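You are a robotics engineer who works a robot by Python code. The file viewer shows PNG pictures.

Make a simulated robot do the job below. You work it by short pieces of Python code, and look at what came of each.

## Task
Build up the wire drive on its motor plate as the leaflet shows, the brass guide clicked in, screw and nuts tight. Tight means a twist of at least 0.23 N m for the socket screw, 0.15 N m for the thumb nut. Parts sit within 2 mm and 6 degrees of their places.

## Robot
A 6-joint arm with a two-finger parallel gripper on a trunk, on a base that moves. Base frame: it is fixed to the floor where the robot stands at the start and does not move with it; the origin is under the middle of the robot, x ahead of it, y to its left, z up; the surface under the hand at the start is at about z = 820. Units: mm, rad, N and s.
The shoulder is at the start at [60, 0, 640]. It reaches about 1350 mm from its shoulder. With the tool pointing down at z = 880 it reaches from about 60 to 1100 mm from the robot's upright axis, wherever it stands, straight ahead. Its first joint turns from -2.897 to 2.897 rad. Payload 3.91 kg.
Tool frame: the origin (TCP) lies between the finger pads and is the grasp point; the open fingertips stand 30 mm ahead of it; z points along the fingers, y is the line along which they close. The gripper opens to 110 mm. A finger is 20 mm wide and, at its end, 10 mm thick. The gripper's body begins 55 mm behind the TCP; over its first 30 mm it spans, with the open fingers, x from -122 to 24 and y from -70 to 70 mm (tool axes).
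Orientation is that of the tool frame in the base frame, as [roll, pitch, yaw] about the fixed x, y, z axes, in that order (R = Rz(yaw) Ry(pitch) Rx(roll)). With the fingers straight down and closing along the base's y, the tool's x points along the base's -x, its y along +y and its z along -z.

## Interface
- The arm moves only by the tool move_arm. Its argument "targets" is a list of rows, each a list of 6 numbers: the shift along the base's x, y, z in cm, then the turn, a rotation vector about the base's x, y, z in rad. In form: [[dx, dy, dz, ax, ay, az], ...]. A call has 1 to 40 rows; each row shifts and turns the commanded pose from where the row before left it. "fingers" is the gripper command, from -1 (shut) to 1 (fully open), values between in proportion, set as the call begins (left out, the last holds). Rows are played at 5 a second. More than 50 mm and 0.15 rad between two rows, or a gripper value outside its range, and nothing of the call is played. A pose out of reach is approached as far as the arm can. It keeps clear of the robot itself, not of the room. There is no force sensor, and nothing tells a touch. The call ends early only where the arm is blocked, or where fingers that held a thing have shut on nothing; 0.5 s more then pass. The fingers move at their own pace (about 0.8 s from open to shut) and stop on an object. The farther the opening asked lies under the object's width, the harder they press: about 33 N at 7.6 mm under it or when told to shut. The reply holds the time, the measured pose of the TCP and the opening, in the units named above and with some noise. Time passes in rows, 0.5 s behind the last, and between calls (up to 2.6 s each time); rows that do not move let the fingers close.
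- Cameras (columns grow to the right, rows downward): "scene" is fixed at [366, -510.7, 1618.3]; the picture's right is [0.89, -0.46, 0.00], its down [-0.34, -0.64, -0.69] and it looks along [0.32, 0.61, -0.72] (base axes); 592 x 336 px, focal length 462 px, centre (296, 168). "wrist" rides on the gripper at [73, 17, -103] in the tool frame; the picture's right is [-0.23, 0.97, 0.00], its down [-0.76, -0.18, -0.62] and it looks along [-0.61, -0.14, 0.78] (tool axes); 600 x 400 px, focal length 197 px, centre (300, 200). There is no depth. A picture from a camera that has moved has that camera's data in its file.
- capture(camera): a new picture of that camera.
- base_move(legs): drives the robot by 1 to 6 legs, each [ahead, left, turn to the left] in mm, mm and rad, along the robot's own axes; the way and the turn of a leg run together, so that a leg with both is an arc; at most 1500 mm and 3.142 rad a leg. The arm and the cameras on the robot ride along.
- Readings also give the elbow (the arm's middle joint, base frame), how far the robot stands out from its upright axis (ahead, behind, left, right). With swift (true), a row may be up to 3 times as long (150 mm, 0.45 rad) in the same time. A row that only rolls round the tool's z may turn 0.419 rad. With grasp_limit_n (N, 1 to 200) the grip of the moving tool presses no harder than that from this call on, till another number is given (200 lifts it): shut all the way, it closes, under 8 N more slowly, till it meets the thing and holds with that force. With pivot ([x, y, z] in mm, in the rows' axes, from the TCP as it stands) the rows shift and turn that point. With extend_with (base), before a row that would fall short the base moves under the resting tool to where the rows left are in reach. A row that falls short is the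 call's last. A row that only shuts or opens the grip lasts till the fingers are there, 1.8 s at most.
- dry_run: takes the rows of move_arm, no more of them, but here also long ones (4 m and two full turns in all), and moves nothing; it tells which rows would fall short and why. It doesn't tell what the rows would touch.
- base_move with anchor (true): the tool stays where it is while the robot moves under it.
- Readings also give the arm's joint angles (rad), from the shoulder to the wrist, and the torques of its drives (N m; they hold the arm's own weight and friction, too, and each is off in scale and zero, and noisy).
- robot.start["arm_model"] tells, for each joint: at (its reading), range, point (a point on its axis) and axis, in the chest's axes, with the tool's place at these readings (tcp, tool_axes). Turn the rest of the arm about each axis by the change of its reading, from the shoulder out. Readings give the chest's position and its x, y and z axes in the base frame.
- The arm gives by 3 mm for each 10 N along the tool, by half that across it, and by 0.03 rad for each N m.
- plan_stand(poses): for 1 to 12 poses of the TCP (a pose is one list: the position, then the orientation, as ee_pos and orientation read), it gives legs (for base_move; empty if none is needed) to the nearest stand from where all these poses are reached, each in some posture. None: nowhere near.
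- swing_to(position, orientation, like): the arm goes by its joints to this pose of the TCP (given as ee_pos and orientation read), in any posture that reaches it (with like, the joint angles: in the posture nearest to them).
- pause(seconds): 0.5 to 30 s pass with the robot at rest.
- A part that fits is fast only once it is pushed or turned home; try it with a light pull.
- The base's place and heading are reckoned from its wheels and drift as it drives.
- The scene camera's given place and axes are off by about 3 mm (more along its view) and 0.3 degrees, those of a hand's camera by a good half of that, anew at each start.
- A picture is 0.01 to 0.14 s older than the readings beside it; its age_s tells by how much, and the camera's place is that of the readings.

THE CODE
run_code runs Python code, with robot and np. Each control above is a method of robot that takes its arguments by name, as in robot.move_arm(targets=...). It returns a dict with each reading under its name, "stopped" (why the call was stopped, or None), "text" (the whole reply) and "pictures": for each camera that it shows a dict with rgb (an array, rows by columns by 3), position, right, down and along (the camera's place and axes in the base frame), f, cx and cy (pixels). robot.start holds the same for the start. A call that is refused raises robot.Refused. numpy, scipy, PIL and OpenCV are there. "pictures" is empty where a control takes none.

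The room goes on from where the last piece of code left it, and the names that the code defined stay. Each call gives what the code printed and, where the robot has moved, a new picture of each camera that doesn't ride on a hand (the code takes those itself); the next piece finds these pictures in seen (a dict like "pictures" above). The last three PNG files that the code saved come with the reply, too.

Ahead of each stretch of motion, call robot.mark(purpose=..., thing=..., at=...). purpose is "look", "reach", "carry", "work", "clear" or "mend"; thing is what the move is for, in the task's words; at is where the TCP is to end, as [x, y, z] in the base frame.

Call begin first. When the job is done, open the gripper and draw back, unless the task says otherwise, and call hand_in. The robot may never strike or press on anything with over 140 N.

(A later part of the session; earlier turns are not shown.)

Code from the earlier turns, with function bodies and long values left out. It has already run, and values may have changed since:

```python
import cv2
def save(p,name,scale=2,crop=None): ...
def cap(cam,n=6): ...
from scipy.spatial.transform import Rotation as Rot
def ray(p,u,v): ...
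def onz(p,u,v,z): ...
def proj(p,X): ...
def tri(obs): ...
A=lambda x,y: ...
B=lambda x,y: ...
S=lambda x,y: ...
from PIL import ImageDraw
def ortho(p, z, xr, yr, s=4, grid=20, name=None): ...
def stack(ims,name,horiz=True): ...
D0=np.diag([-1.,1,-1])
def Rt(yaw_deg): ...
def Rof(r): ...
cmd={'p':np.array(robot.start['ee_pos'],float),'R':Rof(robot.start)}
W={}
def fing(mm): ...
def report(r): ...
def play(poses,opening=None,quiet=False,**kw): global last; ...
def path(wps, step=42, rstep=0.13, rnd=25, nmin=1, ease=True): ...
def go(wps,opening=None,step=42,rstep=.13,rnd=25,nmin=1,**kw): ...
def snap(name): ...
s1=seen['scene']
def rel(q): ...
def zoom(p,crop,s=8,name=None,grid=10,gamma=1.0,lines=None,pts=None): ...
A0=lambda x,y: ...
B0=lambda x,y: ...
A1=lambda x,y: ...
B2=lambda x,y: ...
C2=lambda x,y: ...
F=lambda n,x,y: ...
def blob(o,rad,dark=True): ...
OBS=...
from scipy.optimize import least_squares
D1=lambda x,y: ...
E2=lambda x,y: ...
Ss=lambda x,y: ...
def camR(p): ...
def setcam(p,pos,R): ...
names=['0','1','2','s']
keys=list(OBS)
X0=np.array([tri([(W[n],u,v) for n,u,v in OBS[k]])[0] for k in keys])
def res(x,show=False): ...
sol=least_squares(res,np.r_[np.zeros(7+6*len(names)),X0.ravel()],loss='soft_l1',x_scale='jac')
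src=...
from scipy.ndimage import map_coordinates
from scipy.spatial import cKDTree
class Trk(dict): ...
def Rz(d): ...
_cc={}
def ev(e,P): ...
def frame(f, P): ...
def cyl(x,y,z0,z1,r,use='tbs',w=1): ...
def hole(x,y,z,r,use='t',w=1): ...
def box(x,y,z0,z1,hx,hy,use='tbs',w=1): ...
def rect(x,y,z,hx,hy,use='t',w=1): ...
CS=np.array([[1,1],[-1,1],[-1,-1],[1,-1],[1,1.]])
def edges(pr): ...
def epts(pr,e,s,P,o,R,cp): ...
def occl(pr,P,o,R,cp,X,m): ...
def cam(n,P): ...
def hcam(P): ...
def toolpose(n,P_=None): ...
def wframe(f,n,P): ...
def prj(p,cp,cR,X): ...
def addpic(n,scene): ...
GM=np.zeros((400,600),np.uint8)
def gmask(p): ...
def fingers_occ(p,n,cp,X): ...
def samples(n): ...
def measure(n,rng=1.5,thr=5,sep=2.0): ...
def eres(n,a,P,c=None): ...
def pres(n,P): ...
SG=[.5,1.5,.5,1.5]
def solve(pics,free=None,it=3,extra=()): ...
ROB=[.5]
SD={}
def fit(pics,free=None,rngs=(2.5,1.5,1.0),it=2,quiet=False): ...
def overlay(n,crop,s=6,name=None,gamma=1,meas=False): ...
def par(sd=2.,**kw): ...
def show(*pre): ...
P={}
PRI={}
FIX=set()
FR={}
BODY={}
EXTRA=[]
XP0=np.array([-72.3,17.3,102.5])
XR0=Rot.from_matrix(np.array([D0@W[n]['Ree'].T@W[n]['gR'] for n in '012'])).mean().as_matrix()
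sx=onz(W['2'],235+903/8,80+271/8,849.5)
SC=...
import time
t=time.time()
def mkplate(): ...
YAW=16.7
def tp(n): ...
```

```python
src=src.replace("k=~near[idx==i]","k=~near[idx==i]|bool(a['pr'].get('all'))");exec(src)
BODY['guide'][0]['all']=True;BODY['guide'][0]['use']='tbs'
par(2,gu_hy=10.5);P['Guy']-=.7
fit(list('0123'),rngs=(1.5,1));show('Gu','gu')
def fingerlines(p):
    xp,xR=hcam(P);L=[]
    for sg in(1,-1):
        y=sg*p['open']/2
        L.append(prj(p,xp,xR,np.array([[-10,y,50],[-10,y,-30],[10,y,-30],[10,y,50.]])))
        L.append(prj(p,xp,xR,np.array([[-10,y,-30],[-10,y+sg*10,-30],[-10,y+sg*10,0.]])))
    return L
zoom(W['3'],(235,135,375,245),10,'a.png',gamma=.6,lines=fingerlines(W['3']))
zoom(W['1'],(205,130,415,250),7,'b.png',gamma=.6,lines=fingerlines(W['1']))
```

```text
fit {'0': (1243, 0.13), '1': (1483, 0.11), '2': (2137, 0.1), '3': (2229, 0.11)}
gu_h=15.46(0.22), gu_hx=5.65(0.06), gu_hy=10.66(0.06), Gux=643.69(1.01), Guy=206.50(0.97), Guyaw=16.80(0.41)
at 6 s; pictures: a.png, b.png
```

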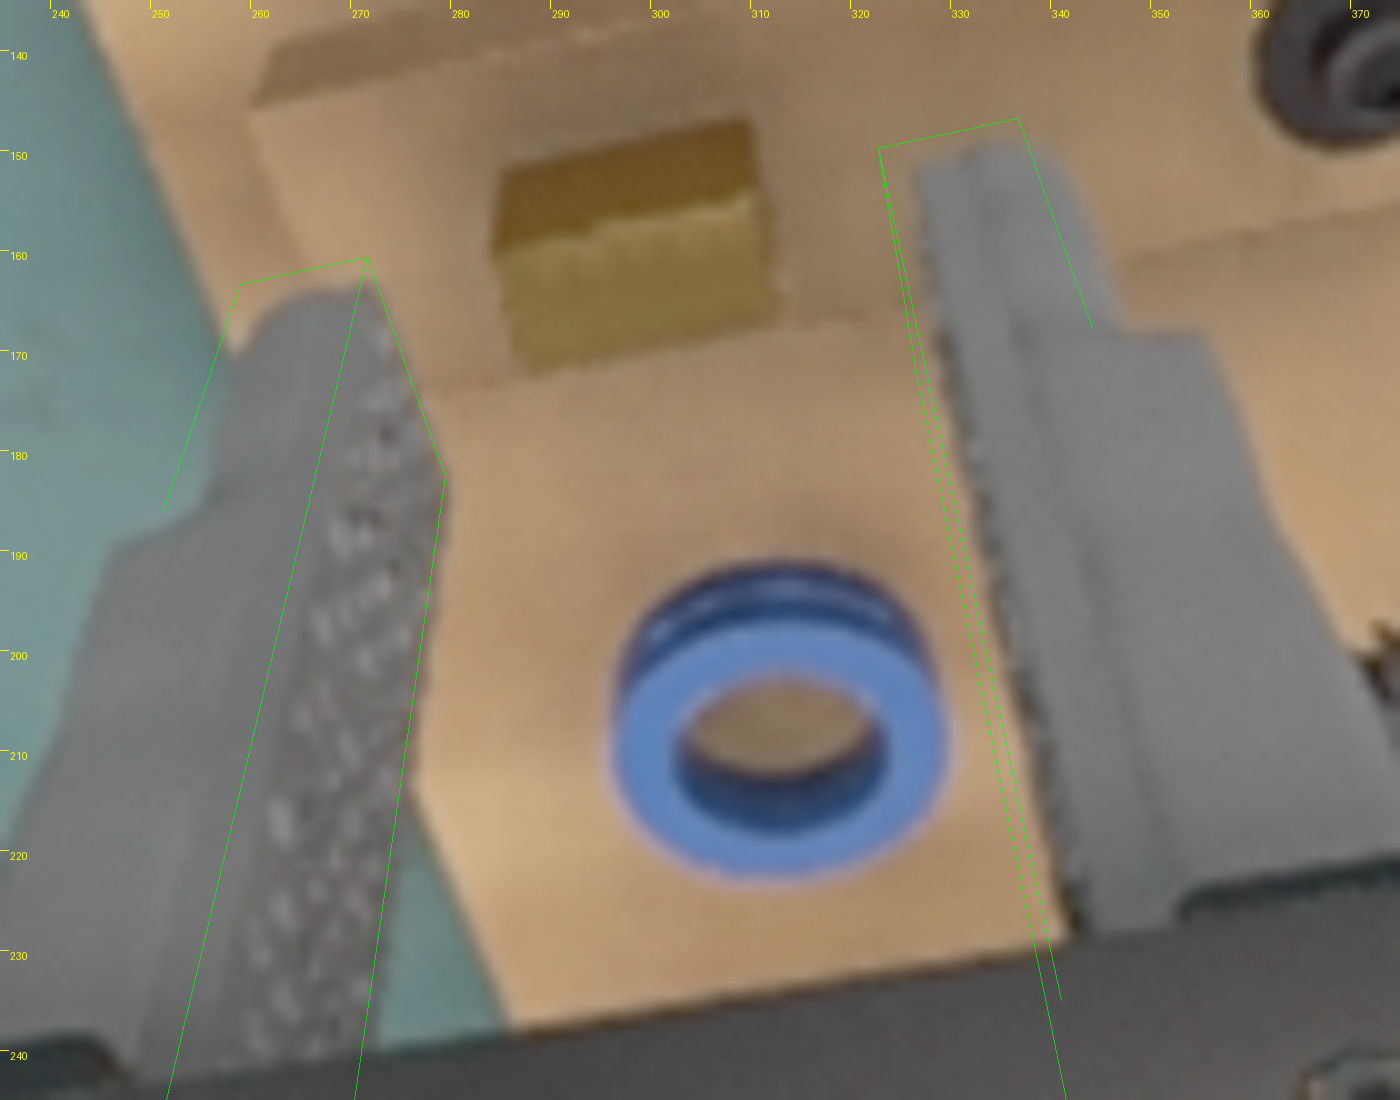

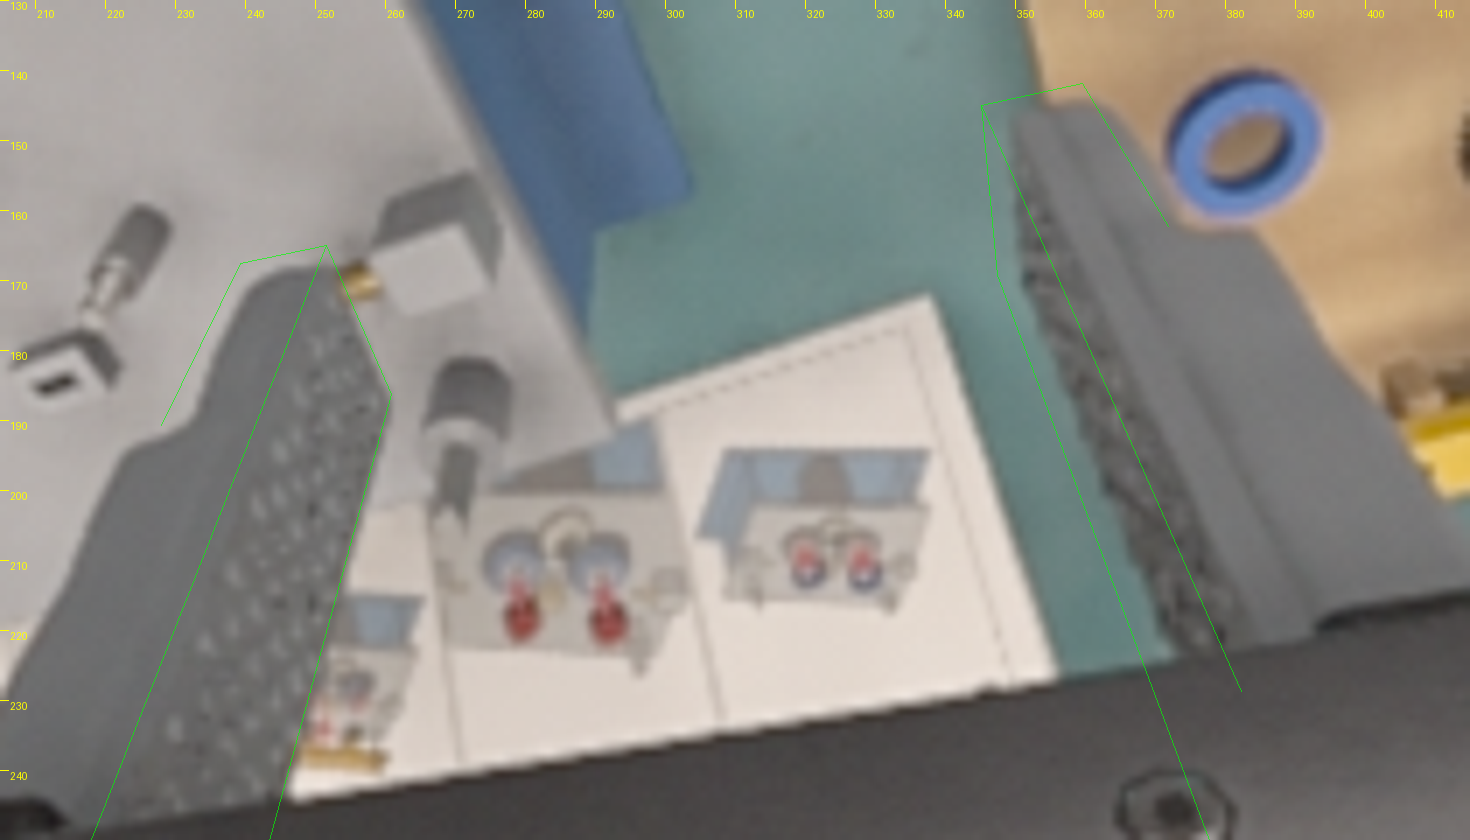

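```python
FO={'3':[(-1,-1,272.2,163.3),(-1,1,280,184.5),(1,-1,326.2,151.8)],'1':[(-1,-1,252.6,167.9),(-1,1,261.1,187.9),(1,-1,349.6,146),(1,1,351.4,171.4)],'0':[(-1,-1,228.5,173.3),(-1,1,237.7,191.8),(1,-1,379.5,140.3),(1,1,378.5,166.5)],'2':[(1,-1,333.4,150.2)]}
FL={'3':[(-1,272.8,239),(1,341.5,228.5)],'1':[(-1,246.4,243.6),(1,372.9,223.9)],'0':[(-1,216,248.5),(1,412,218.5)]}
par(2,f_gap=2);par(.5,f_w=10);par(.5,f_z=-30)
def fres(Q):
    xp,xR=hcam(Q);o=[]
    for n,l in FO.items():
        for sg,sx,u,v in l: o+=list((prj(W[n],xp,xR,np.array([sx*Q['f_w'],sg*(W[n]['open']+Q['f_gap'])/2,Q['f_z']]))-[u,v])/[.4,.7])
    for n,l in FL.items():
        for sg,u,v in l:
            a,b=prj(W[n],xp,xR,np.array([[Q['f_w'],sg*(W[n]['open']+Q['f_gap'])/2,z] for z in(-30,20)]));t=(b-a)/np.linalg.norm(b-a)
            o.append((t[0]*(v-a[1])-t[1]*(u-a[0]))/.4)
    return np.array(o)
EXTRA[:]=[fres]
fit(list('0123'),rngs=(1.5,1));show('X','f_','H','Gu','gu','tz','ra_h');print(fres(P).round(1))
for n in '0123':d=tp(n)
```

```text
fit {'0': (1252, 0.13), '1': (1473, 0.11), '2': (2193, 0.1), '3': (2234, 0.11)}
H0=-2.16(0.36), H1=-1.67(0.47), X0=-0.37(0.31), X1=-1.97(0.17), X2=-2.05(0.66), H2=1.57(0.72), H3=-0.64(0.89), H4=0.29(1.06), H5=-1.05(1.14), X3=0.06(0.87), X4=0.08(1.03), X5=-0.83(1.04), tz=832.15(0.79), ra_h=15.38(0.19), ra_hx=14.99(0.05), ra_hy=59.96(0.11), gu_h=15.48(0.22), gu_hx=5.71(0.06), gu_hy=10.69(0.06), Gux=643.30(0.43), Guy=204.96(0.29), Guyaw=16.81(0.40), f_gap=1.75(0.32), f_w=9.79(0.13), f_z=-29.77(0.47)
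[ 1.  -0.1  0.6  0.3  0.9 -0.  -0.7 -0.5  0.7  0.7 -0.9  1.4 -0.6 -0.7 -2.2 -0.7  1.6  1.6 -1.5  0.5 -0.2 -1.3  0.   0.2 -0.4  2.4  0.7 -1.3 -1.3
  0.6]
tool [ 586.467  -89.258 1207.014] -cmd [-0.433  0.142 -0.386] -ee [-0.433  0.142 -0.386] rot-cmd mrad [ 0.008 -1.802 -0.044]
tool [ 618.755   79.798 1075.094] -cmd [-1.245 -0.202  0.094] -ee [0.655 0.398 0.794] rot-cmd mrad [ 3.388 -4.154  2.891]
tool [644.295 214.879 964.441] -cmd [-0.705 -0.121 -0.559] -ee [ 0.295  0.079 -0.659] rot-cmd mrad [ 0.21  -3.511 -2.287]
tool [642.455 207.192 902.559] -cmd [-0.833  0.133 -0.441] -ee [-0.345 -0.408  0.359] rot-cmd mrad [ 1.166 -0.553 -0.869]
at 6 s; pictures: none, as the robot has not moved
```

```python
OFF=np.array([-.75,.1,-.45])
r=go([(np.array([P['Gux'],P['Guy'],880.5])-OFF,Rt(16.8))],step=20)
def grip(mm,**kw): return play([(cmd['p'],cmd['R'])],opening=mm,**kw)
r=grip(0)
snap('4')
def without(*fs): return [s for s in SC if s[0] not in fs]
SC=without('Gu')
def hold(name,x=0,y=0,z=0,yaw=0,sd=1):
    par(sd,**{name+'x':x,name+'y':y,name+'z':z});par(1,**{name+'yaw':yaw});par(.5,**{name+'tx':0,name+'ty':0});FR[name]=tuple(name+k for k in('x','y','z','yaw','tx','ty'))
hold('h_Gu',0,0,-33)
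def loc(n,scene,extra=(),rngs=(2.5,1.5,1)):
    addpic(n,scene);fit([n],lambda k:k.startswith(('c%s_'%n,)+tuple(extra)),rngs=rngs)
    if extra: show(*extra)
    return tp(n)
loc('4',SC+[('h_Gu','guide')],['h_Gu'])
overlay('4',(235,125,395,245),8,'a.png',gamma=.7)
```

```text
t 6.9 ee [643.6, 206.5, 881.6] err [-0.45  1.64  0.65] rerr [-0.7 -3.3 -2.6] open 38.3 q7 0.049 tq [2.23, -23.36, -0.34, -12.97, 0.25, -0.61, -0.21] 
t 7.5 ee [642.3, 205.5, 879.9] err [-1.75  0.64 -1.05] rerr [-0.7 -3.3 -2.6] open 21.0 q7 0.049 tq [1.13, -24.94, -0.92, -11.83, 0.21, -0.42, -0.11] 
fit {'4': (1749, 0.13)}
h_Gux=0.34(0.48), h_Guy=-0.00(0.99), h_Guz=-32.85(0.72), h_Guyaw=-0.33(0.62), h_Gutx=0.05(0.48), h_Guty=0.04(0.45)
tool [642.582 205.272 880.409] -cmd [-1.472  0.408 -0.541] -ee [ 0.282 -0.228  0.509] rot-cmd mrad [ 0.472  0.208 -2.652]
at 8 s; pictures: scene, a.png
```

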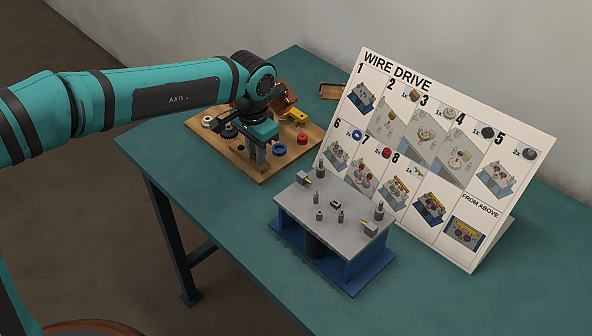

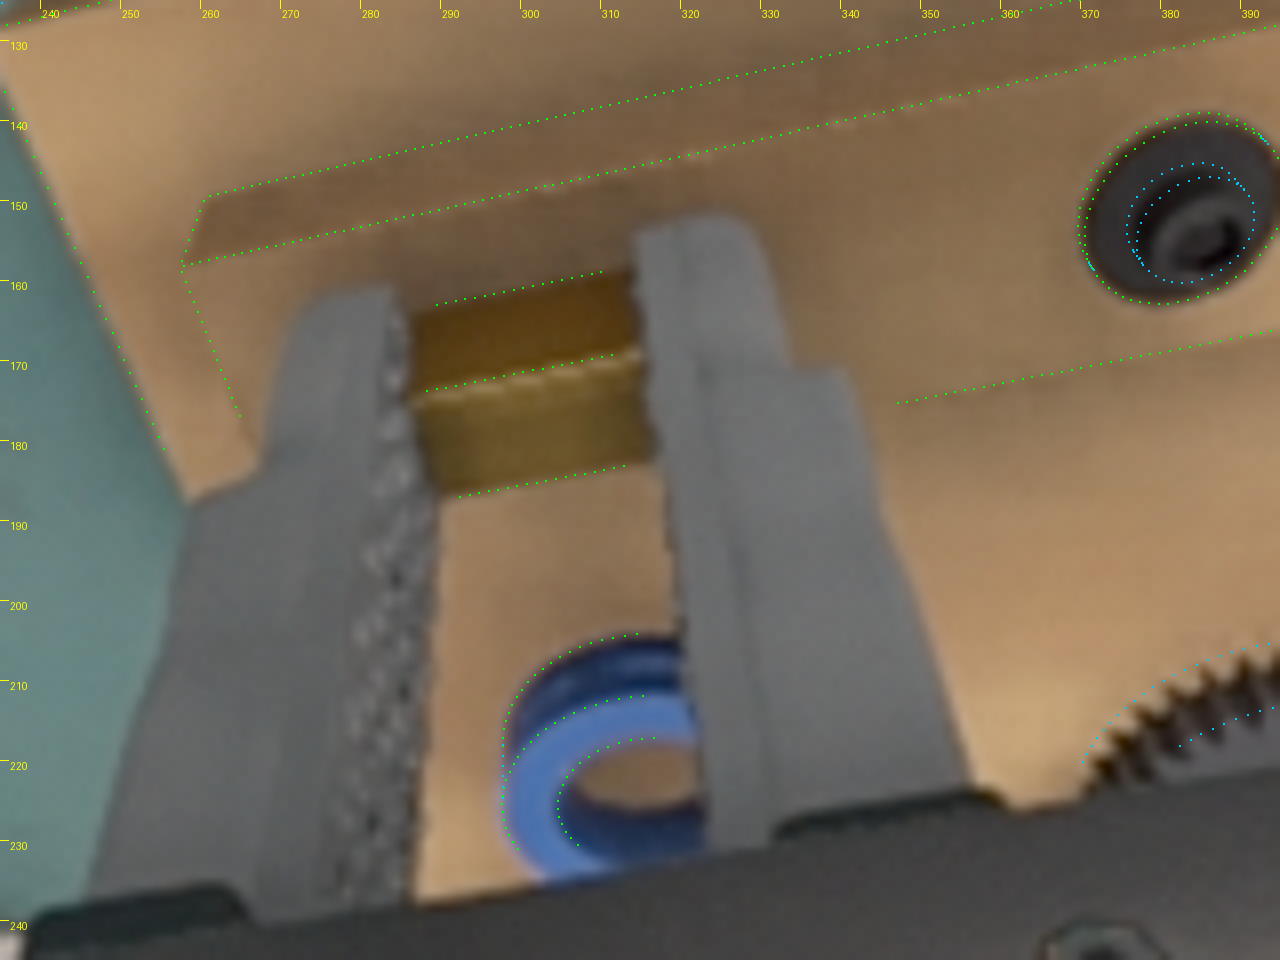

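```python
def PL(a,b,z=0): o,R=frame('plate',P);return o+R@[a,b,z]
robot.mark(purpose='carry',thing='brass guide',at=[float(x) for x in PL(0,0,43)])
c=cmd['p'].copy()
poses=[(c+[0,0,4],cmd['R']),(c+[0,0,13],cmd['R'])]
def path_from(start,wps,**kw):
    sv=dict(cmd);cmd['p'],cmd['R']=np.array(start[0],float),start[1]
    try: return path(wps,**kw)
    finally: cmd.update(sv)
poses+=path_from(poses[-1],[(c+[0,0,60],cmd['R']),(PL(5,150,105),Rt(16.7)),(PL(0,25,100),Rt(16.65)),(PL(0,0,80)-OFF,Rt(16.65))],rnd=40)
r=play(poses)
snap('5');loc('5',SC+[('h_Gu','guide')])
zoom(W['5'],(215,85,385,225),8,'a.png',gamma=.8);overlay('5',(100,30,500,250),3.5,'b.png',gamma=.8)
```

```text
t 11.2 ee [695.8, -52.2, 1010.1] err [-0.66 -0.39 -0.72] rerr [-0.7 -3.3 -0. ] open 21.0 q7 -0.374 tq [1.58, -25.95, -1.31, -13.04, 0.48, -0.55, -0.15] 
fit {'5': (1656, 0.16)}
tool [ 695.449  -52.935 1010.824] -cmd [-1.01  -1.123  0.003] -ee [-0.351 -0.735  0.724] rot-cmd mrad [ 1.103 -1.732  0.481]
at 11 s; pictures: scene, a.png, b.png
```

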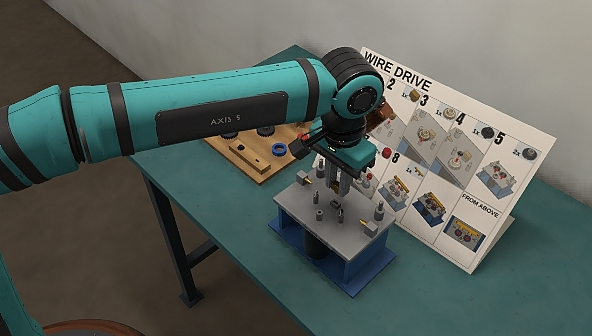

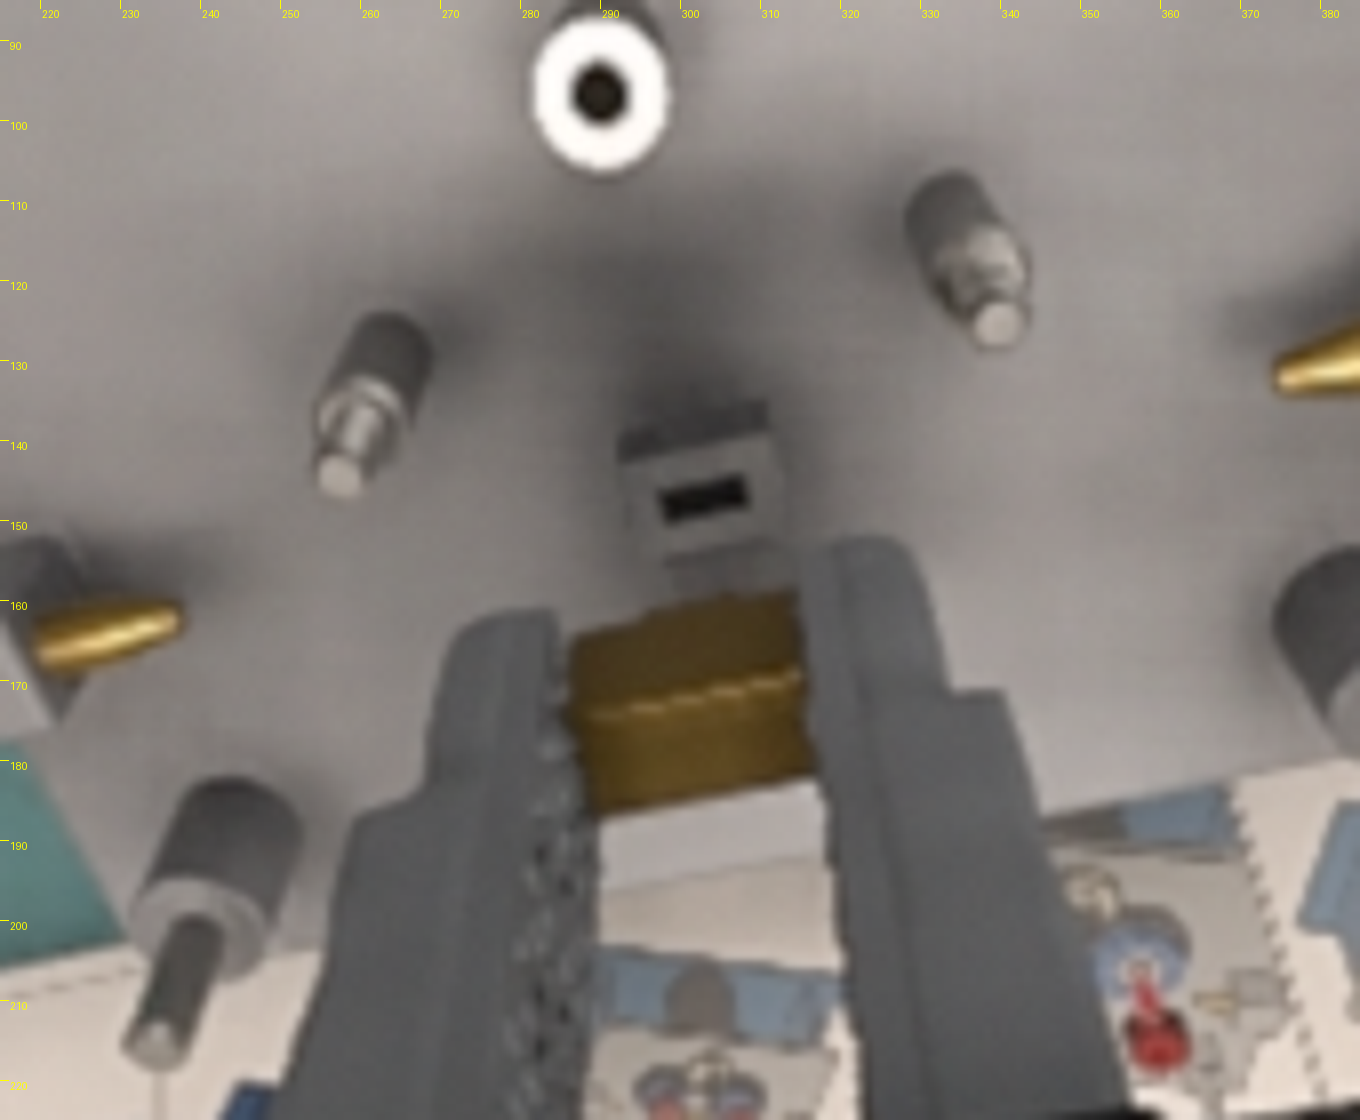

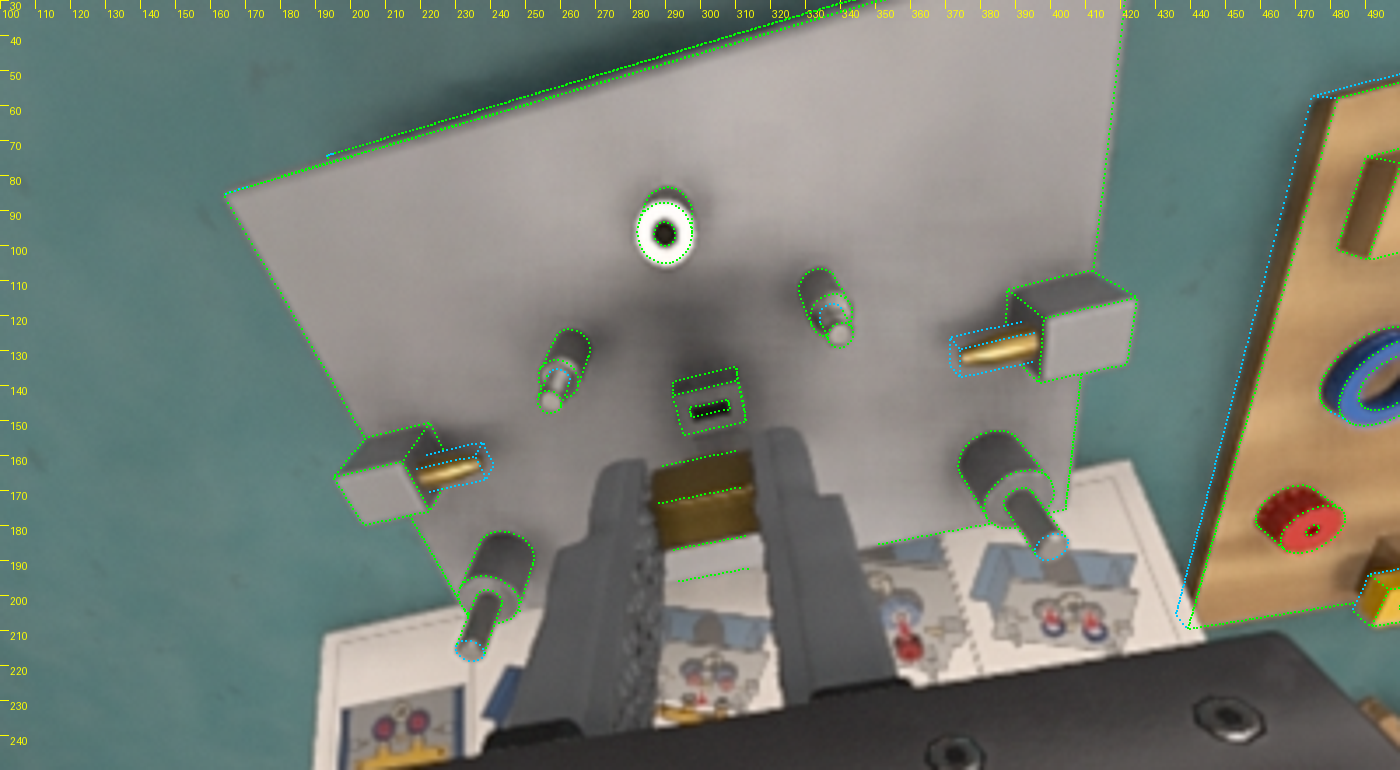

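```python
src=src.replace("g=np.linalg.norm(I[:,8:]-I[:,:-8],axis=2)/1.732;","g=np.linalg.norm(I[:,8:]-I[:,:-8],axis=2)/1.732;g=g/(GAM[0]*(np.maximum(I.mean((1,2)),1)/255)**(1-1/GAM[0]))[:,None];")
src=src.replace("p['sp']=[spline_filter(c,3,output=np.float32) for c in p['fl']]","p['sp']=[spline_filter(255*(c/255)**GAM[0],3,output=np.float32) for c in p['fl']]")
exec(src);GAM=[1.]
ALL=list('012345')
def cost(pics):
    r=np.concatenate([eres(n,a,P) for n in pics for a in W[n]['M']]);return len(r),np.median(np.abs(r)),np.mean(np.abs(r))
for g in (1.,2.2,1.6):
    GAM[0]=g
    for n in ALL: W[n].pop('sp',None)
    fit(ALL,rngs=(1.5,1,1));print(g,cost(ALL));show('h_Gu','so','px','py','pz','sh','st','gu','wg','dg','ri')
```

```text
fit {'0': (1250, 0.15), '1': (1494, 0.13), '2': (2184, 0.12), '3': (2232, 0.1), '4': (1752, 0.12), '5': (1683, 0.13)}
1.0 (10595, np.float64(0.1195229890281855), np.float64(0.16904078426678443))
px=695.70(0.42), py=-51.48(0.26), pz=930.35(0.65), pyaw=16.70(0.06), sh_a=-44.39(0.12), sh_h=19.46(0.19), sh_r=6.13(0.03), sh_ri=2.58(0.04), st_a=-20.62(0.11), st_b=32.00(0.07), st_h=20.20(0.25), st_r=4.68(0.04), st_h2=34.59(0.58), st_r2=1.84(0.23), so_h=10.49(0.25), so_hx=5.90(0.06), so_hy=8.69(0.19), so_ix=1.96(0.08), so_iy=5.20(1.92), wg_h=19.97(0.16), wg_r=11.08(0.02), wg_ri=5.86(0.02), wg_t=9.96(0.16), dg_h=21.74(0.12), dg_r=11.08(0.02), dg_ri=4.67(0.02), dg_t=10.22(0.13), ri_h=11.41(0.05), ri_r=18.29(0.03), ri_ri=11.45(0.02), gu_h=15.54(0.18), gu_hx=5.69(0.05), gu_hy=10.68(0.06), h_Gux=0.30(0.46), h_Guy=-0.00(0.99), h_Guz=-32.89(0.74), h_Guyaw=-0.17(0.51), h_Gutx=0.04(0.48), h_Guty=0.14(0.40)
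fit {'0': (1268, 0.07), '1': (1505, 0.07), '2': (2218, 0.1), '3': (2259, 0.1), '4': (1777, 0.13), '5': (1701, 0.1)}
2.2 (10728, np.float64(0.09168736497282187), np.float64(0.15013263833099982))
px=695.74(0.41), py=-51.33(0.26), pz=930.17(0.64), pyaw=16.68(0.06), sh_a=-44.54(0.11), sh_h=19.87(0.20), sh_r=6.01(0.03), sh_ri=2.94(0.04), st_a=-20.61(0.11), st_b=32.00(0.06), st_h=20.91(0.20), st_r=4.84(0.04), st_h2=34.46(0.56), st_r2=1.79(0.22), so_h=10.50(0.23), so_hx=5.89(0.06), so_hy=8.90(0.18), so_ix=2.31(0.07), so_iy=5.20(1.92), wg_h=20.40(0.15), wg_r=11.00(0.02), wg_ri=6.09(0.02), wg_t=10.22(0.16), dg_h=22.08(0.11), dg_r=10.97(0.02), dg_ri=5.08(0.02), dg_t=10.11(0.13), ri_h=11.95(0.04), ri_r=18.41(0.03), ri_ri=11.82(0.02), gu_h=15.87(0.18), gu_hx=5.69(0.05), gu_hy=10.79(0.06), h_Gux=0.14(0.46), h_Guy=-0.00(0.99), h_Guz=-32.76(0.74), h_Guyaw=-0.18(0.50), h_Gutx=0.04(0.48), h_Guty=0.07(0.39)
fit {'0': (1259, 0.1), '1': (1492, 0.09), '2': (2208, 0.1), '3': (2243, 0.1), '4': (1769, 0.12), '5': (1689, 0.11)}
1.6 (10660, np.float64(0.10226951614731758), np.float64(0.1531446137912152))
px=695.74(0.41), py=-51.40(0.26), pz=930.24(0.64), pyaw=16.69(0.06), sh_a=-44.50(0.11), sh_h=19.79(0.18), sh_r=6.05(0.03), sh_ri=2.83(0.04), st_a=-20.66(0.11), st_b=31.99(0.07), st_h=20.56(0.25), st_r=4.75(0.04), st_h2=34.54(0.57), st_r2=1.82(0.22), so_h=10.45(0.24), so_hx=5.89(0.06), so_hy=8.80(0.18), so_ix=2.17(0.07), so_iy=5.20(1.92), wg_h=20.22(0.15), wg_r=11.04(0.02), wg_ri=6.00(0.02), wg_t=10.12(0.16), dg_h=21.93(0.12), dg_r=11.02(0.02), dg_ri=4.94(0.02), dg_t=10.16(0.13), ri_h=11.71(0.04), ri_r=18.36(0.03), ri_ri=11.65(0.02), gu_h=15.76(0.18), gu_hx=5.69(0.05), gu_hy=10.76(0.06), h_Gux=0.20(0.46), h_Guy=-0.00(0.99), h_Guz=-32.82(0.74), h_Guyaw=-0.18(0.51), h_Gutx=0.04(0.48), h_Guty=0.08(0.40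)
at 11 s; pictures: none, as the robot has not moved
```

```python
GAM[0]=2.2
for n in ALL: W[n].pop('sp',None)
par(.5,st_r2=3,st_r3=2.4,po_r3=2.6);par(2,st_h2=35)
def mkplate():
    B=[box('pl_a',0,'-pl_t',0,'pl_hx','pl_hy','tb',.3),cyl('sh_a',0,0,'sh_h','sh_r'),hole('sh_a',0,'sh_h','sh_ri'),box(0,0,0,'so_h','so_hx','so_hy',w=.7),dict(rect(0,0,'so_h','so_ix','so_iy'),all=True)]
    for sg in '+-':
        B+=[cyl('st_a',sg+'st_b',0,'st_h','st_r'),cyl('st_a',sg+'st_b','st_h','st_h2-1','st_r2',''),dict(hole('st_a',sg+'st_b','st_h2','st_r3',w=.5),all=True),cyl('po_a',sg+'po_b',0,'po_h','po_r'),cyl('po_a',sg+'po_b','po_h','po_h2','po_r2','bs'),box('bl_a',sg+'bl_b',0,'bl_h','bl_hx','bl_hy',w=.4),box('bl_a',sg+'(bl_b-18)',12,20,3.5,9,'')]
    B+=[box('pl_a',0,'ba_z-6','ba_z','ba_hx','ba_hy','tb',.2),box('pl_a',0,'ba_z',-8,60,96,'')]
    BODY['plate']=B
mkplate()
fit(ALL,rngs=(1.5,1,1));show('h_Gu','so','px','py','pz','sh','st','Gu','tz','ra_h')
for n in ALL: d=tp(n)
def aim(n,h,target,yaw,local=(0,0,0)):
    # commanded pose that brings point 'local' of held frame h to target, using the offset seen in picture n
    tp_,tR=toolpose(n);o,R=frame(h,P);c,cR=W[n]['cmd']
    Rn=Rt(yaw);tRn=Rn@cR.T@tR
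    return np.array(target)-tRn@(o+R@np.array(local,float))-(tp_-c),Rn
t=aim('5','h_Gu',PL(0,0,P['so_h']+11.5),16.75);print(t[0])
r=go([t],step=15)
snap('6');ALL.append('6');loc('6',SC+[('h_Gu','guide')])
def where(n,h,local=(0,0,0)):
    o,R=wframe(h,n,P);po,pR=frame('plate',P);x=pR.T@(o+R@np.array(local,float)-po);print(h,'in plate frame',x,'rot deg',Rot.from_matrix(pR.T@R).as_euler('xyz',degrees=True));return x
fit(ALL,rngs=(1,));where('6','h_Gu');show('h_Gu','so')
zoom(W['6'],(265,130,345,200),14,'a.png',gamma=.7);overlay('6',(100,30,500,250),3.5,'b.png',gamma=.8)
```

```text
fit {'0': (1288, 0.07), '1': (1528, 0.07), '2': (2227, 0.1), '3': (2260, 0.1), '4': (1776, 0.13), '5': (1724, 0.1)}
px=695.74(0.41), py=-51.36(0.26), pz=930.16(0.64), pyaw=16.68(0.06), tz=831.94(0.67), sh_a=-44.51(0.09), sh_h=19.79(0.20), sh_r=6.01(0.03), sh_ri=2.94(0.04), st_a=-20.55(0.09), st_b=32.00(0.06), st_h=21.22(0.24), st_r=4.92(0.05), st_h2=34.43(0.28), st_r2=3.00(0.22), so_h=10.59(0.16), so_hx=5.89(0.06), so_hy=8.91(0.17), so_ix=2.34(0.05), so_iy=5.29(0.07), ra_h=15.70(0.11), ra_hx=14.93(0.04), ra_hy=59.85(0.07), Gux=643.18(0.37), Guy=205.13(0.24), Guyaw=16.79(0.39), h_Gux=0.13(0.46), h_Guy=-0.00(0.99), h_Guz=-32.76(0.74), h_Guyaw=-0.18(0.50), h_Gutx=0.04(0.48), h_Guty=0.07(0.39), st_r3=1.86(0.08)
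tool [ 586.469  -89.263 1206.687] -cmd [-0.431  0.137 -0.713] -ee [-0.431  0.137 -0.713] rot-cmd mrad [-0.471 -2.269  0.051]
tool [ 618.617   79.897 1074.811] -cmd [-1.383 -0.103 -0.189] -ee [0.517 0.497 0.511] rot-cmd mrad [ 3.033 -5.084  2.722]
tool [644.306 215.025 964.375] -cmd [-0.694  0.025 -0.625] -ee [ 0.306  0.225 -0.725] rot-cmd mrad [-0.24  -3.732 -2.351]
tool [642.475 207.398 902.454] -cmd [-0.813  0.339 -0.546] -ee [-0.325 -0.202  0.254] rot-cmd mrad [ 0.648 -1.799 -0.801]
tool [642.635 205.51  880.27 ] -cmd [-1.419  0.646 -0.68 ] -ee [0.335 0.01  0.37 ] rot-cmd mrad [ 0.001 -1.611 -2.419]
tool [ 695.53   -52.634 1010.525] -cmd [-0.929 -0.822 -0.297] -ee [-0.27  -0.434  0.425] rot-cmd mrad [ 0.883 -2.007  0.078]
[696.478 -50.605 985.311]
t 12.4 ee [696.1, -50.8, 984.9] err [-0.38 -0.2  -0.41] rerr [ 1.4 -2.7 -1.7] open 21.0 q7 -0.372 tq [1.06, -25.62, -0.52, -13.13, 0.35, -0.63, -0.11] 
fit {'6': (1727, 0.12)}
tool [695.461 -50.652 984.912] -cmd [-1.017 -0.047 -0.399] -ee [-0.639  0.148  0.012] rot-cmd mrad [ 1.122 -1.504 -1.652]
fit {'0': (1288, 0.07), '1': (1527, 0.07), '2': (2231, 0.1), '3': (2259, 0.1), '4': (1777, 0.13), '5': (1723, 0.09), '6': (1727, 0.11)}
h_Gu in plate frame [-0.136  0.816 22.303] rot deg [ 0.066  0.095 -0.263]
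so_h=10.59(0.15), so_hx=5.89(0.06), so_hy=8.98(0.16), so_ix=2.32(0.05), so_iy=5.32(0.07), h_Gux=-0.04(0.43), h_Guy=0.00(0.99), h_Guz=-32.60(0.72), h_Guyaw=-0.19(0.46), h_Gutx=0.03(0.48), h_Guty=0.19(0.37)
at 12 s; pictures: scene, a.png, b.png
```

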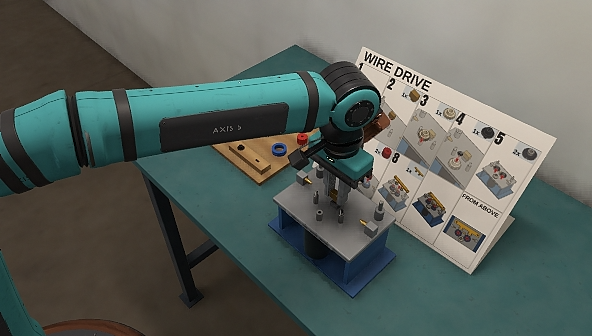

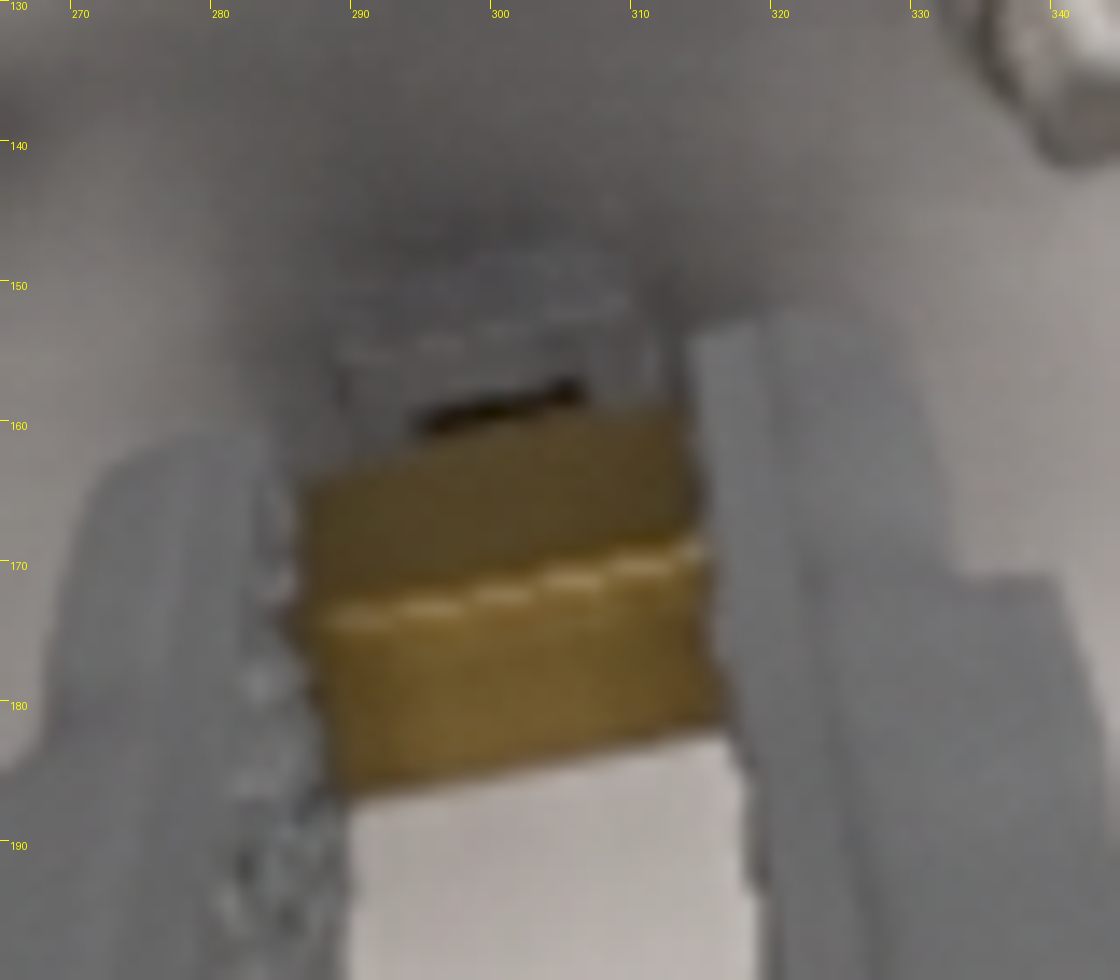

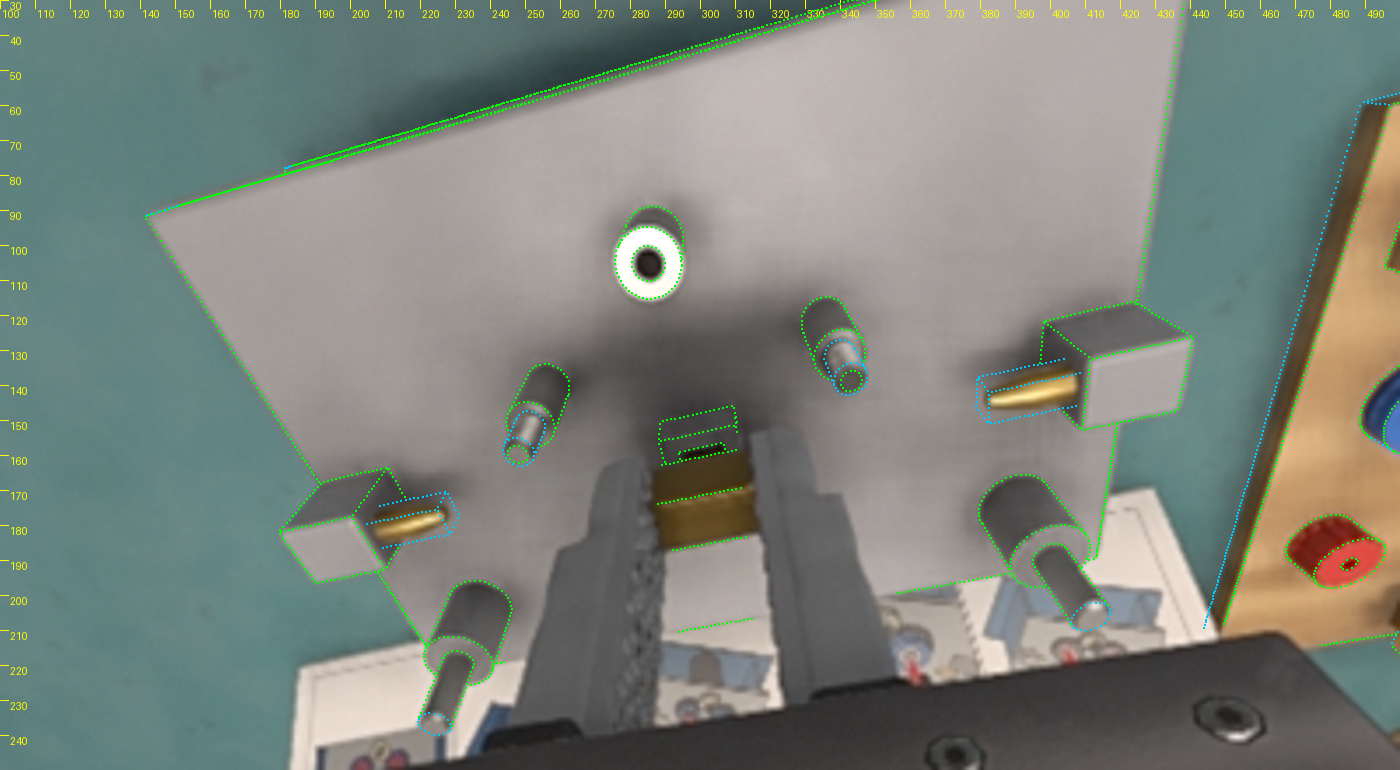

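```python
def PV(a,b,z=0): return Rz(P['pyaw'])@np.array([a,b,z],float)
c=cmd['p'].copy();R=Rt(16.9)
r=play([(c+PV(.13,-.95,-.7),R),(c+PV(.13,-.95,-1.5),R),(c+PV(.13,-.95,-3.5),R),(c+PV(.13,-.95,-6),R)])
snap('7');loc('7',SC+[('h_Gu','guide')]);where('7','h_Gu')
zoom(W['7'],(265,130,345,200),14,'a.png',gamma=.7)
```

```text
t 13.7 ee [696.3, -51.2, 978.2] err [-0.58  0.28 -1.11] rerr [-0.7 -3.3 -4.4] open 21.0 q7 -0.372 tq [1.14, -24.94, -1.05, -12.59, 0.6, -0.48, -0.21] 
fit {'7': (1739, 0.11)}
tool [696.032 -51.132 979.147] -cmd [-0.844  0.345 -0.164] -ee [-0.268  0.068  0.947] rot-cmd mrad [ 0.279 -2.181 -4.482]
h_Gu in plate frame [ 0.112  0.222 16.474] rot deg [ 0.012  0.068 -0.273]
at 14 s; pictures: scene, a.png
```

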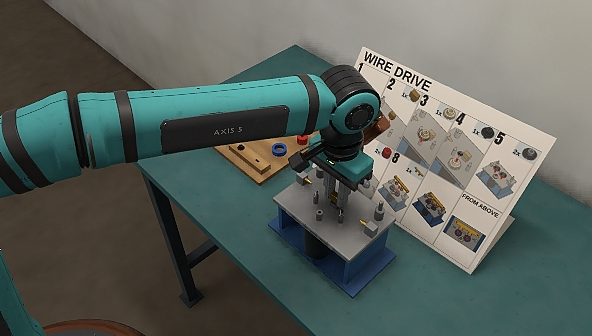

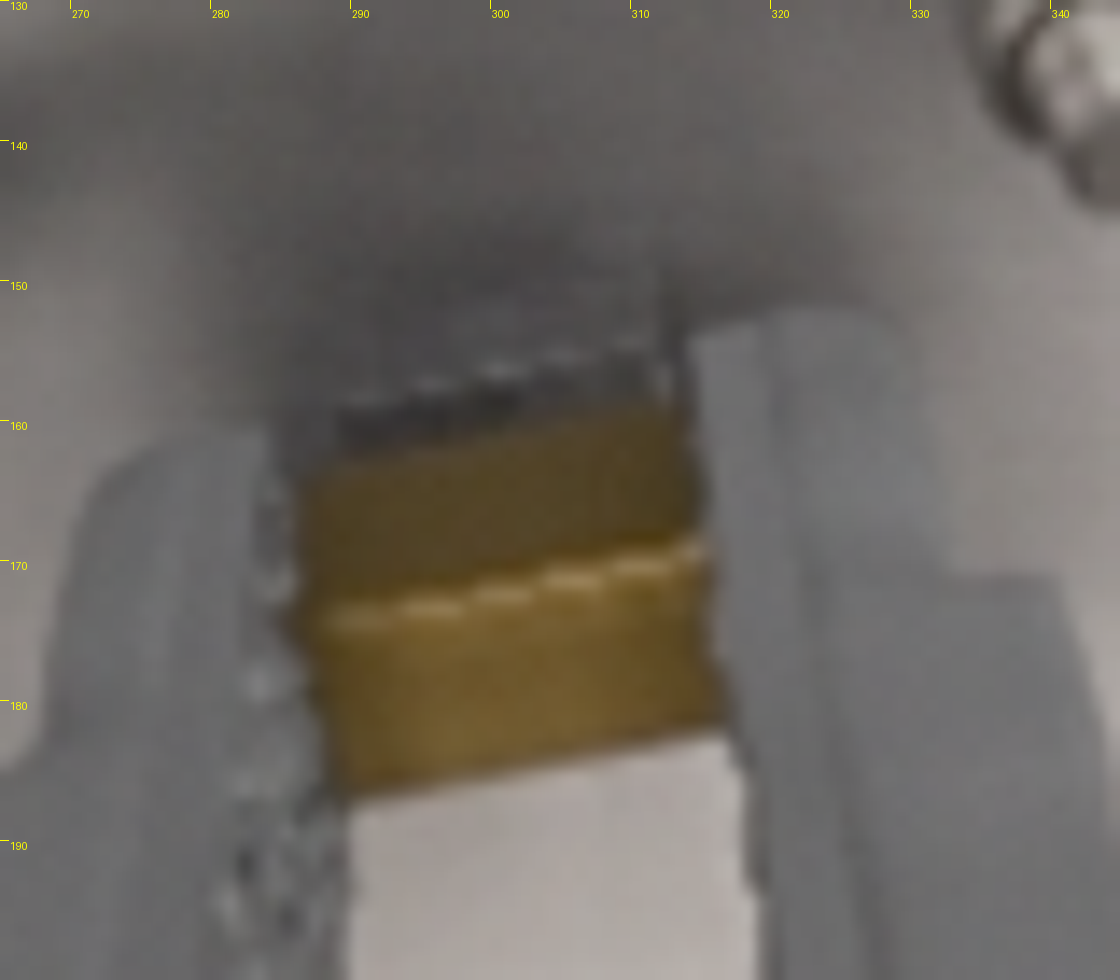

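```python
robot.mark(purpose='work',thing='brass guide',at=[float(x) for x in PL(0,0,43)])
c=cmd['p'].copy();R=cmd['R']
r=play([(c+PV(-.1,-.2,-z),R) for z in (2,4.5,7,9,11,12)])
snap('8');hold('h_Gu8',P['h_Gux'],0,P['h_Guz']);PRI['h_Gu8x']=(P['h_Gux'],.1);PRI['h_Gu8z']=(P['h_Guz'],3)
loc('8',SC+[('h_Gu8','guide')],['h_Gu8']);where('8','h_Gu8')
overlay('8',(265,130,345,200),14,'a.png',gamma=.7)
```

```text
t 15.1 ee [695.8, -50.5, 972.7] err [-1.04  1.2   5.39] rerr [-0.1 -5.2 -4.4] open 21.0 q7 -0.372 tq [1.49, -18.17, -0.75, -7.66, 0.57, -0.37, -0.21] 
fit {'8': (1719, 0.11)}
h_Gu8x=-0.01(0.10), h_Gu8y=0.00(0.99), h_Gu8z=-32.29(0.24), h_Gu8yaw=0.00(0.60), h_Gu8tx=-0.00(0.48), h_Gu8ty=-0.39(0.38)
tool [695.815 -51.407 973.463] -cmd [-1.023  0.291  6.153] -ee [ 0.015 -0.907  0.763] rot-cmd mrad [ 0.284 -3.969 -4.307]
h_Gu8 in plate frame [-0.089  0.006 11.103] rot deg [-0.053 -0.614 -0.066]
at 15 s; pictures: scene, a.png
```

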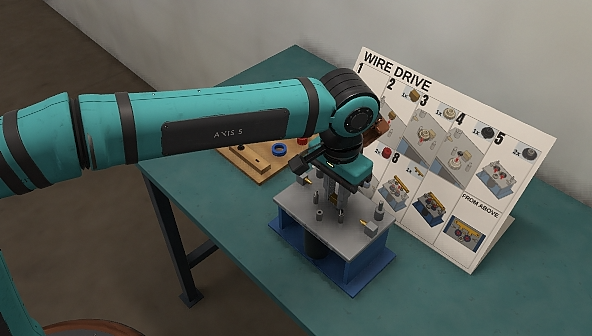

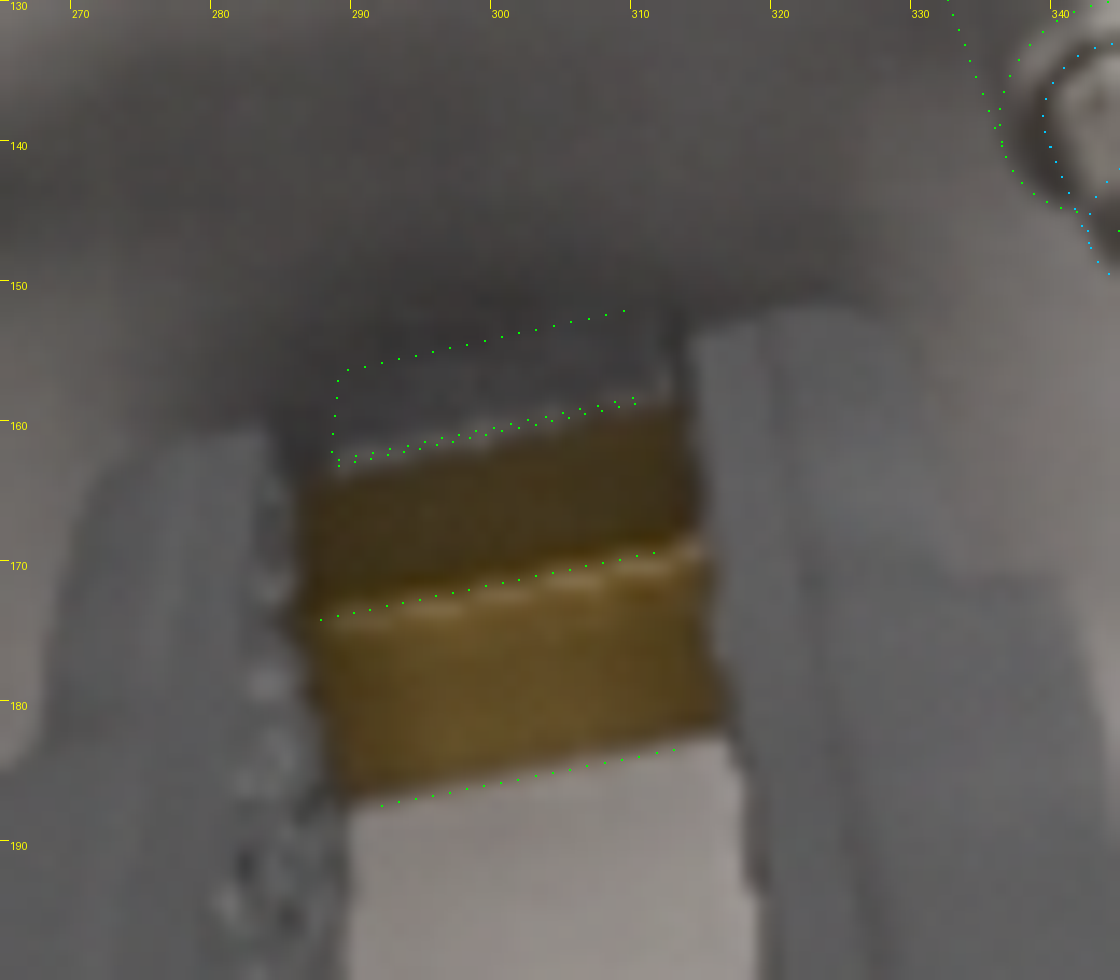

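```python
c=cmd['p'].copy();R=cmd['R']
r=play([(c+PV(0,0,-z),R) for z in (2.5,5,7)])
snap('9');hold('h_Gu9',P['h_Gux'],0,P['h_Guz']);PRI['h_Gu9x']=(P['h_Gux'],.1);PRI['h_Gu9z']=(P['h_Guz'],3)
loc('9',SC+[('h_Gu9','guide')],['h_Gu9']);where('9','h_Gu9')
r=play([(c+PV(0,0,z),R) for z in (-2,4,8,10,11)])
snap('10');hold('h_Gu10',P['h_Gux'],0,P['h_Guz']);PRI['h_Gu10x']=(P['h_Gux'],.1);PRI['h_Gu10z']=(P['h_Guz'],3)
loc('10',SC+[('h_Gu10','guide')],['h_Gu10']);where('10','h_Gu10')
stack([zoom(W[n],(275,140,335,200),10,gamma=.7) for n in('9','10')],'a.png')
```

```text
t 16.1 ee [696.2, -51.1, 971.4] err [-0.64  0.6  11.09] rerr [ 0.5 -7.2 -4.4] open 21.0 q7 -0.372 tq [0.77, -9.54, -1.4, -2.09, 0.75, -0.25, -0.23] 
fit {'9': (1725, 0.1)}
h_Gu9x=-0.01(0.10), h_Gu9y=-0.03(0.99), h_Gu9z=-30.27(0.24), h_Gu9yaw=-0.34(0.59), h_Gu9tx=0.04(0.48), h_Gu9ty=-0.35(0.37)
tool [695.704 -51.412 971.438] -cmd [-1.134  0.286 11.128] -ee [-0.496 -0.312  0.038] rot-cmd mrad [ 0.101 -7.979 -4.063]
h_Gu9 in plate frame [-0.086 -0.032 11.096] rot deg [-0.084 -0.789 -0.396]
t 17.5 ee [696.6, -51.0, 978.3] err [-0.24  0.7  -0.01] rerr [-0.6 -0.2 -3.4] open 20.7 q7 -0.372 tq [0.78, -26.33, -0.62, -13.19, 0.48, -0.52, -0.16] 
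fit {'10': (1734, 0.1)}
h_Gu10x=-0.03(0.10), h_Gu10y=-0.01(0.99), h_Gu10z=-30.40(0.23), h_Gu10yaw=-0.20(0.61), h_Gu10tx=0.03(0.48), h_Gu10ty=-0.08(0.37)
tool [696.101 -51.104 977.965] -cmd [-0.737  0.593 -0.345] -ee [-0.499 -0.104 -0.335] rot-cmd mrad [ 0.514 -1.154 -4.452]
h_Gu10 in plate frame [ 0.169  0.239 17.488] rot deg [ 0.041 -0.15  -0.28 ]
at 17 s; pictures: scene, a.png
```

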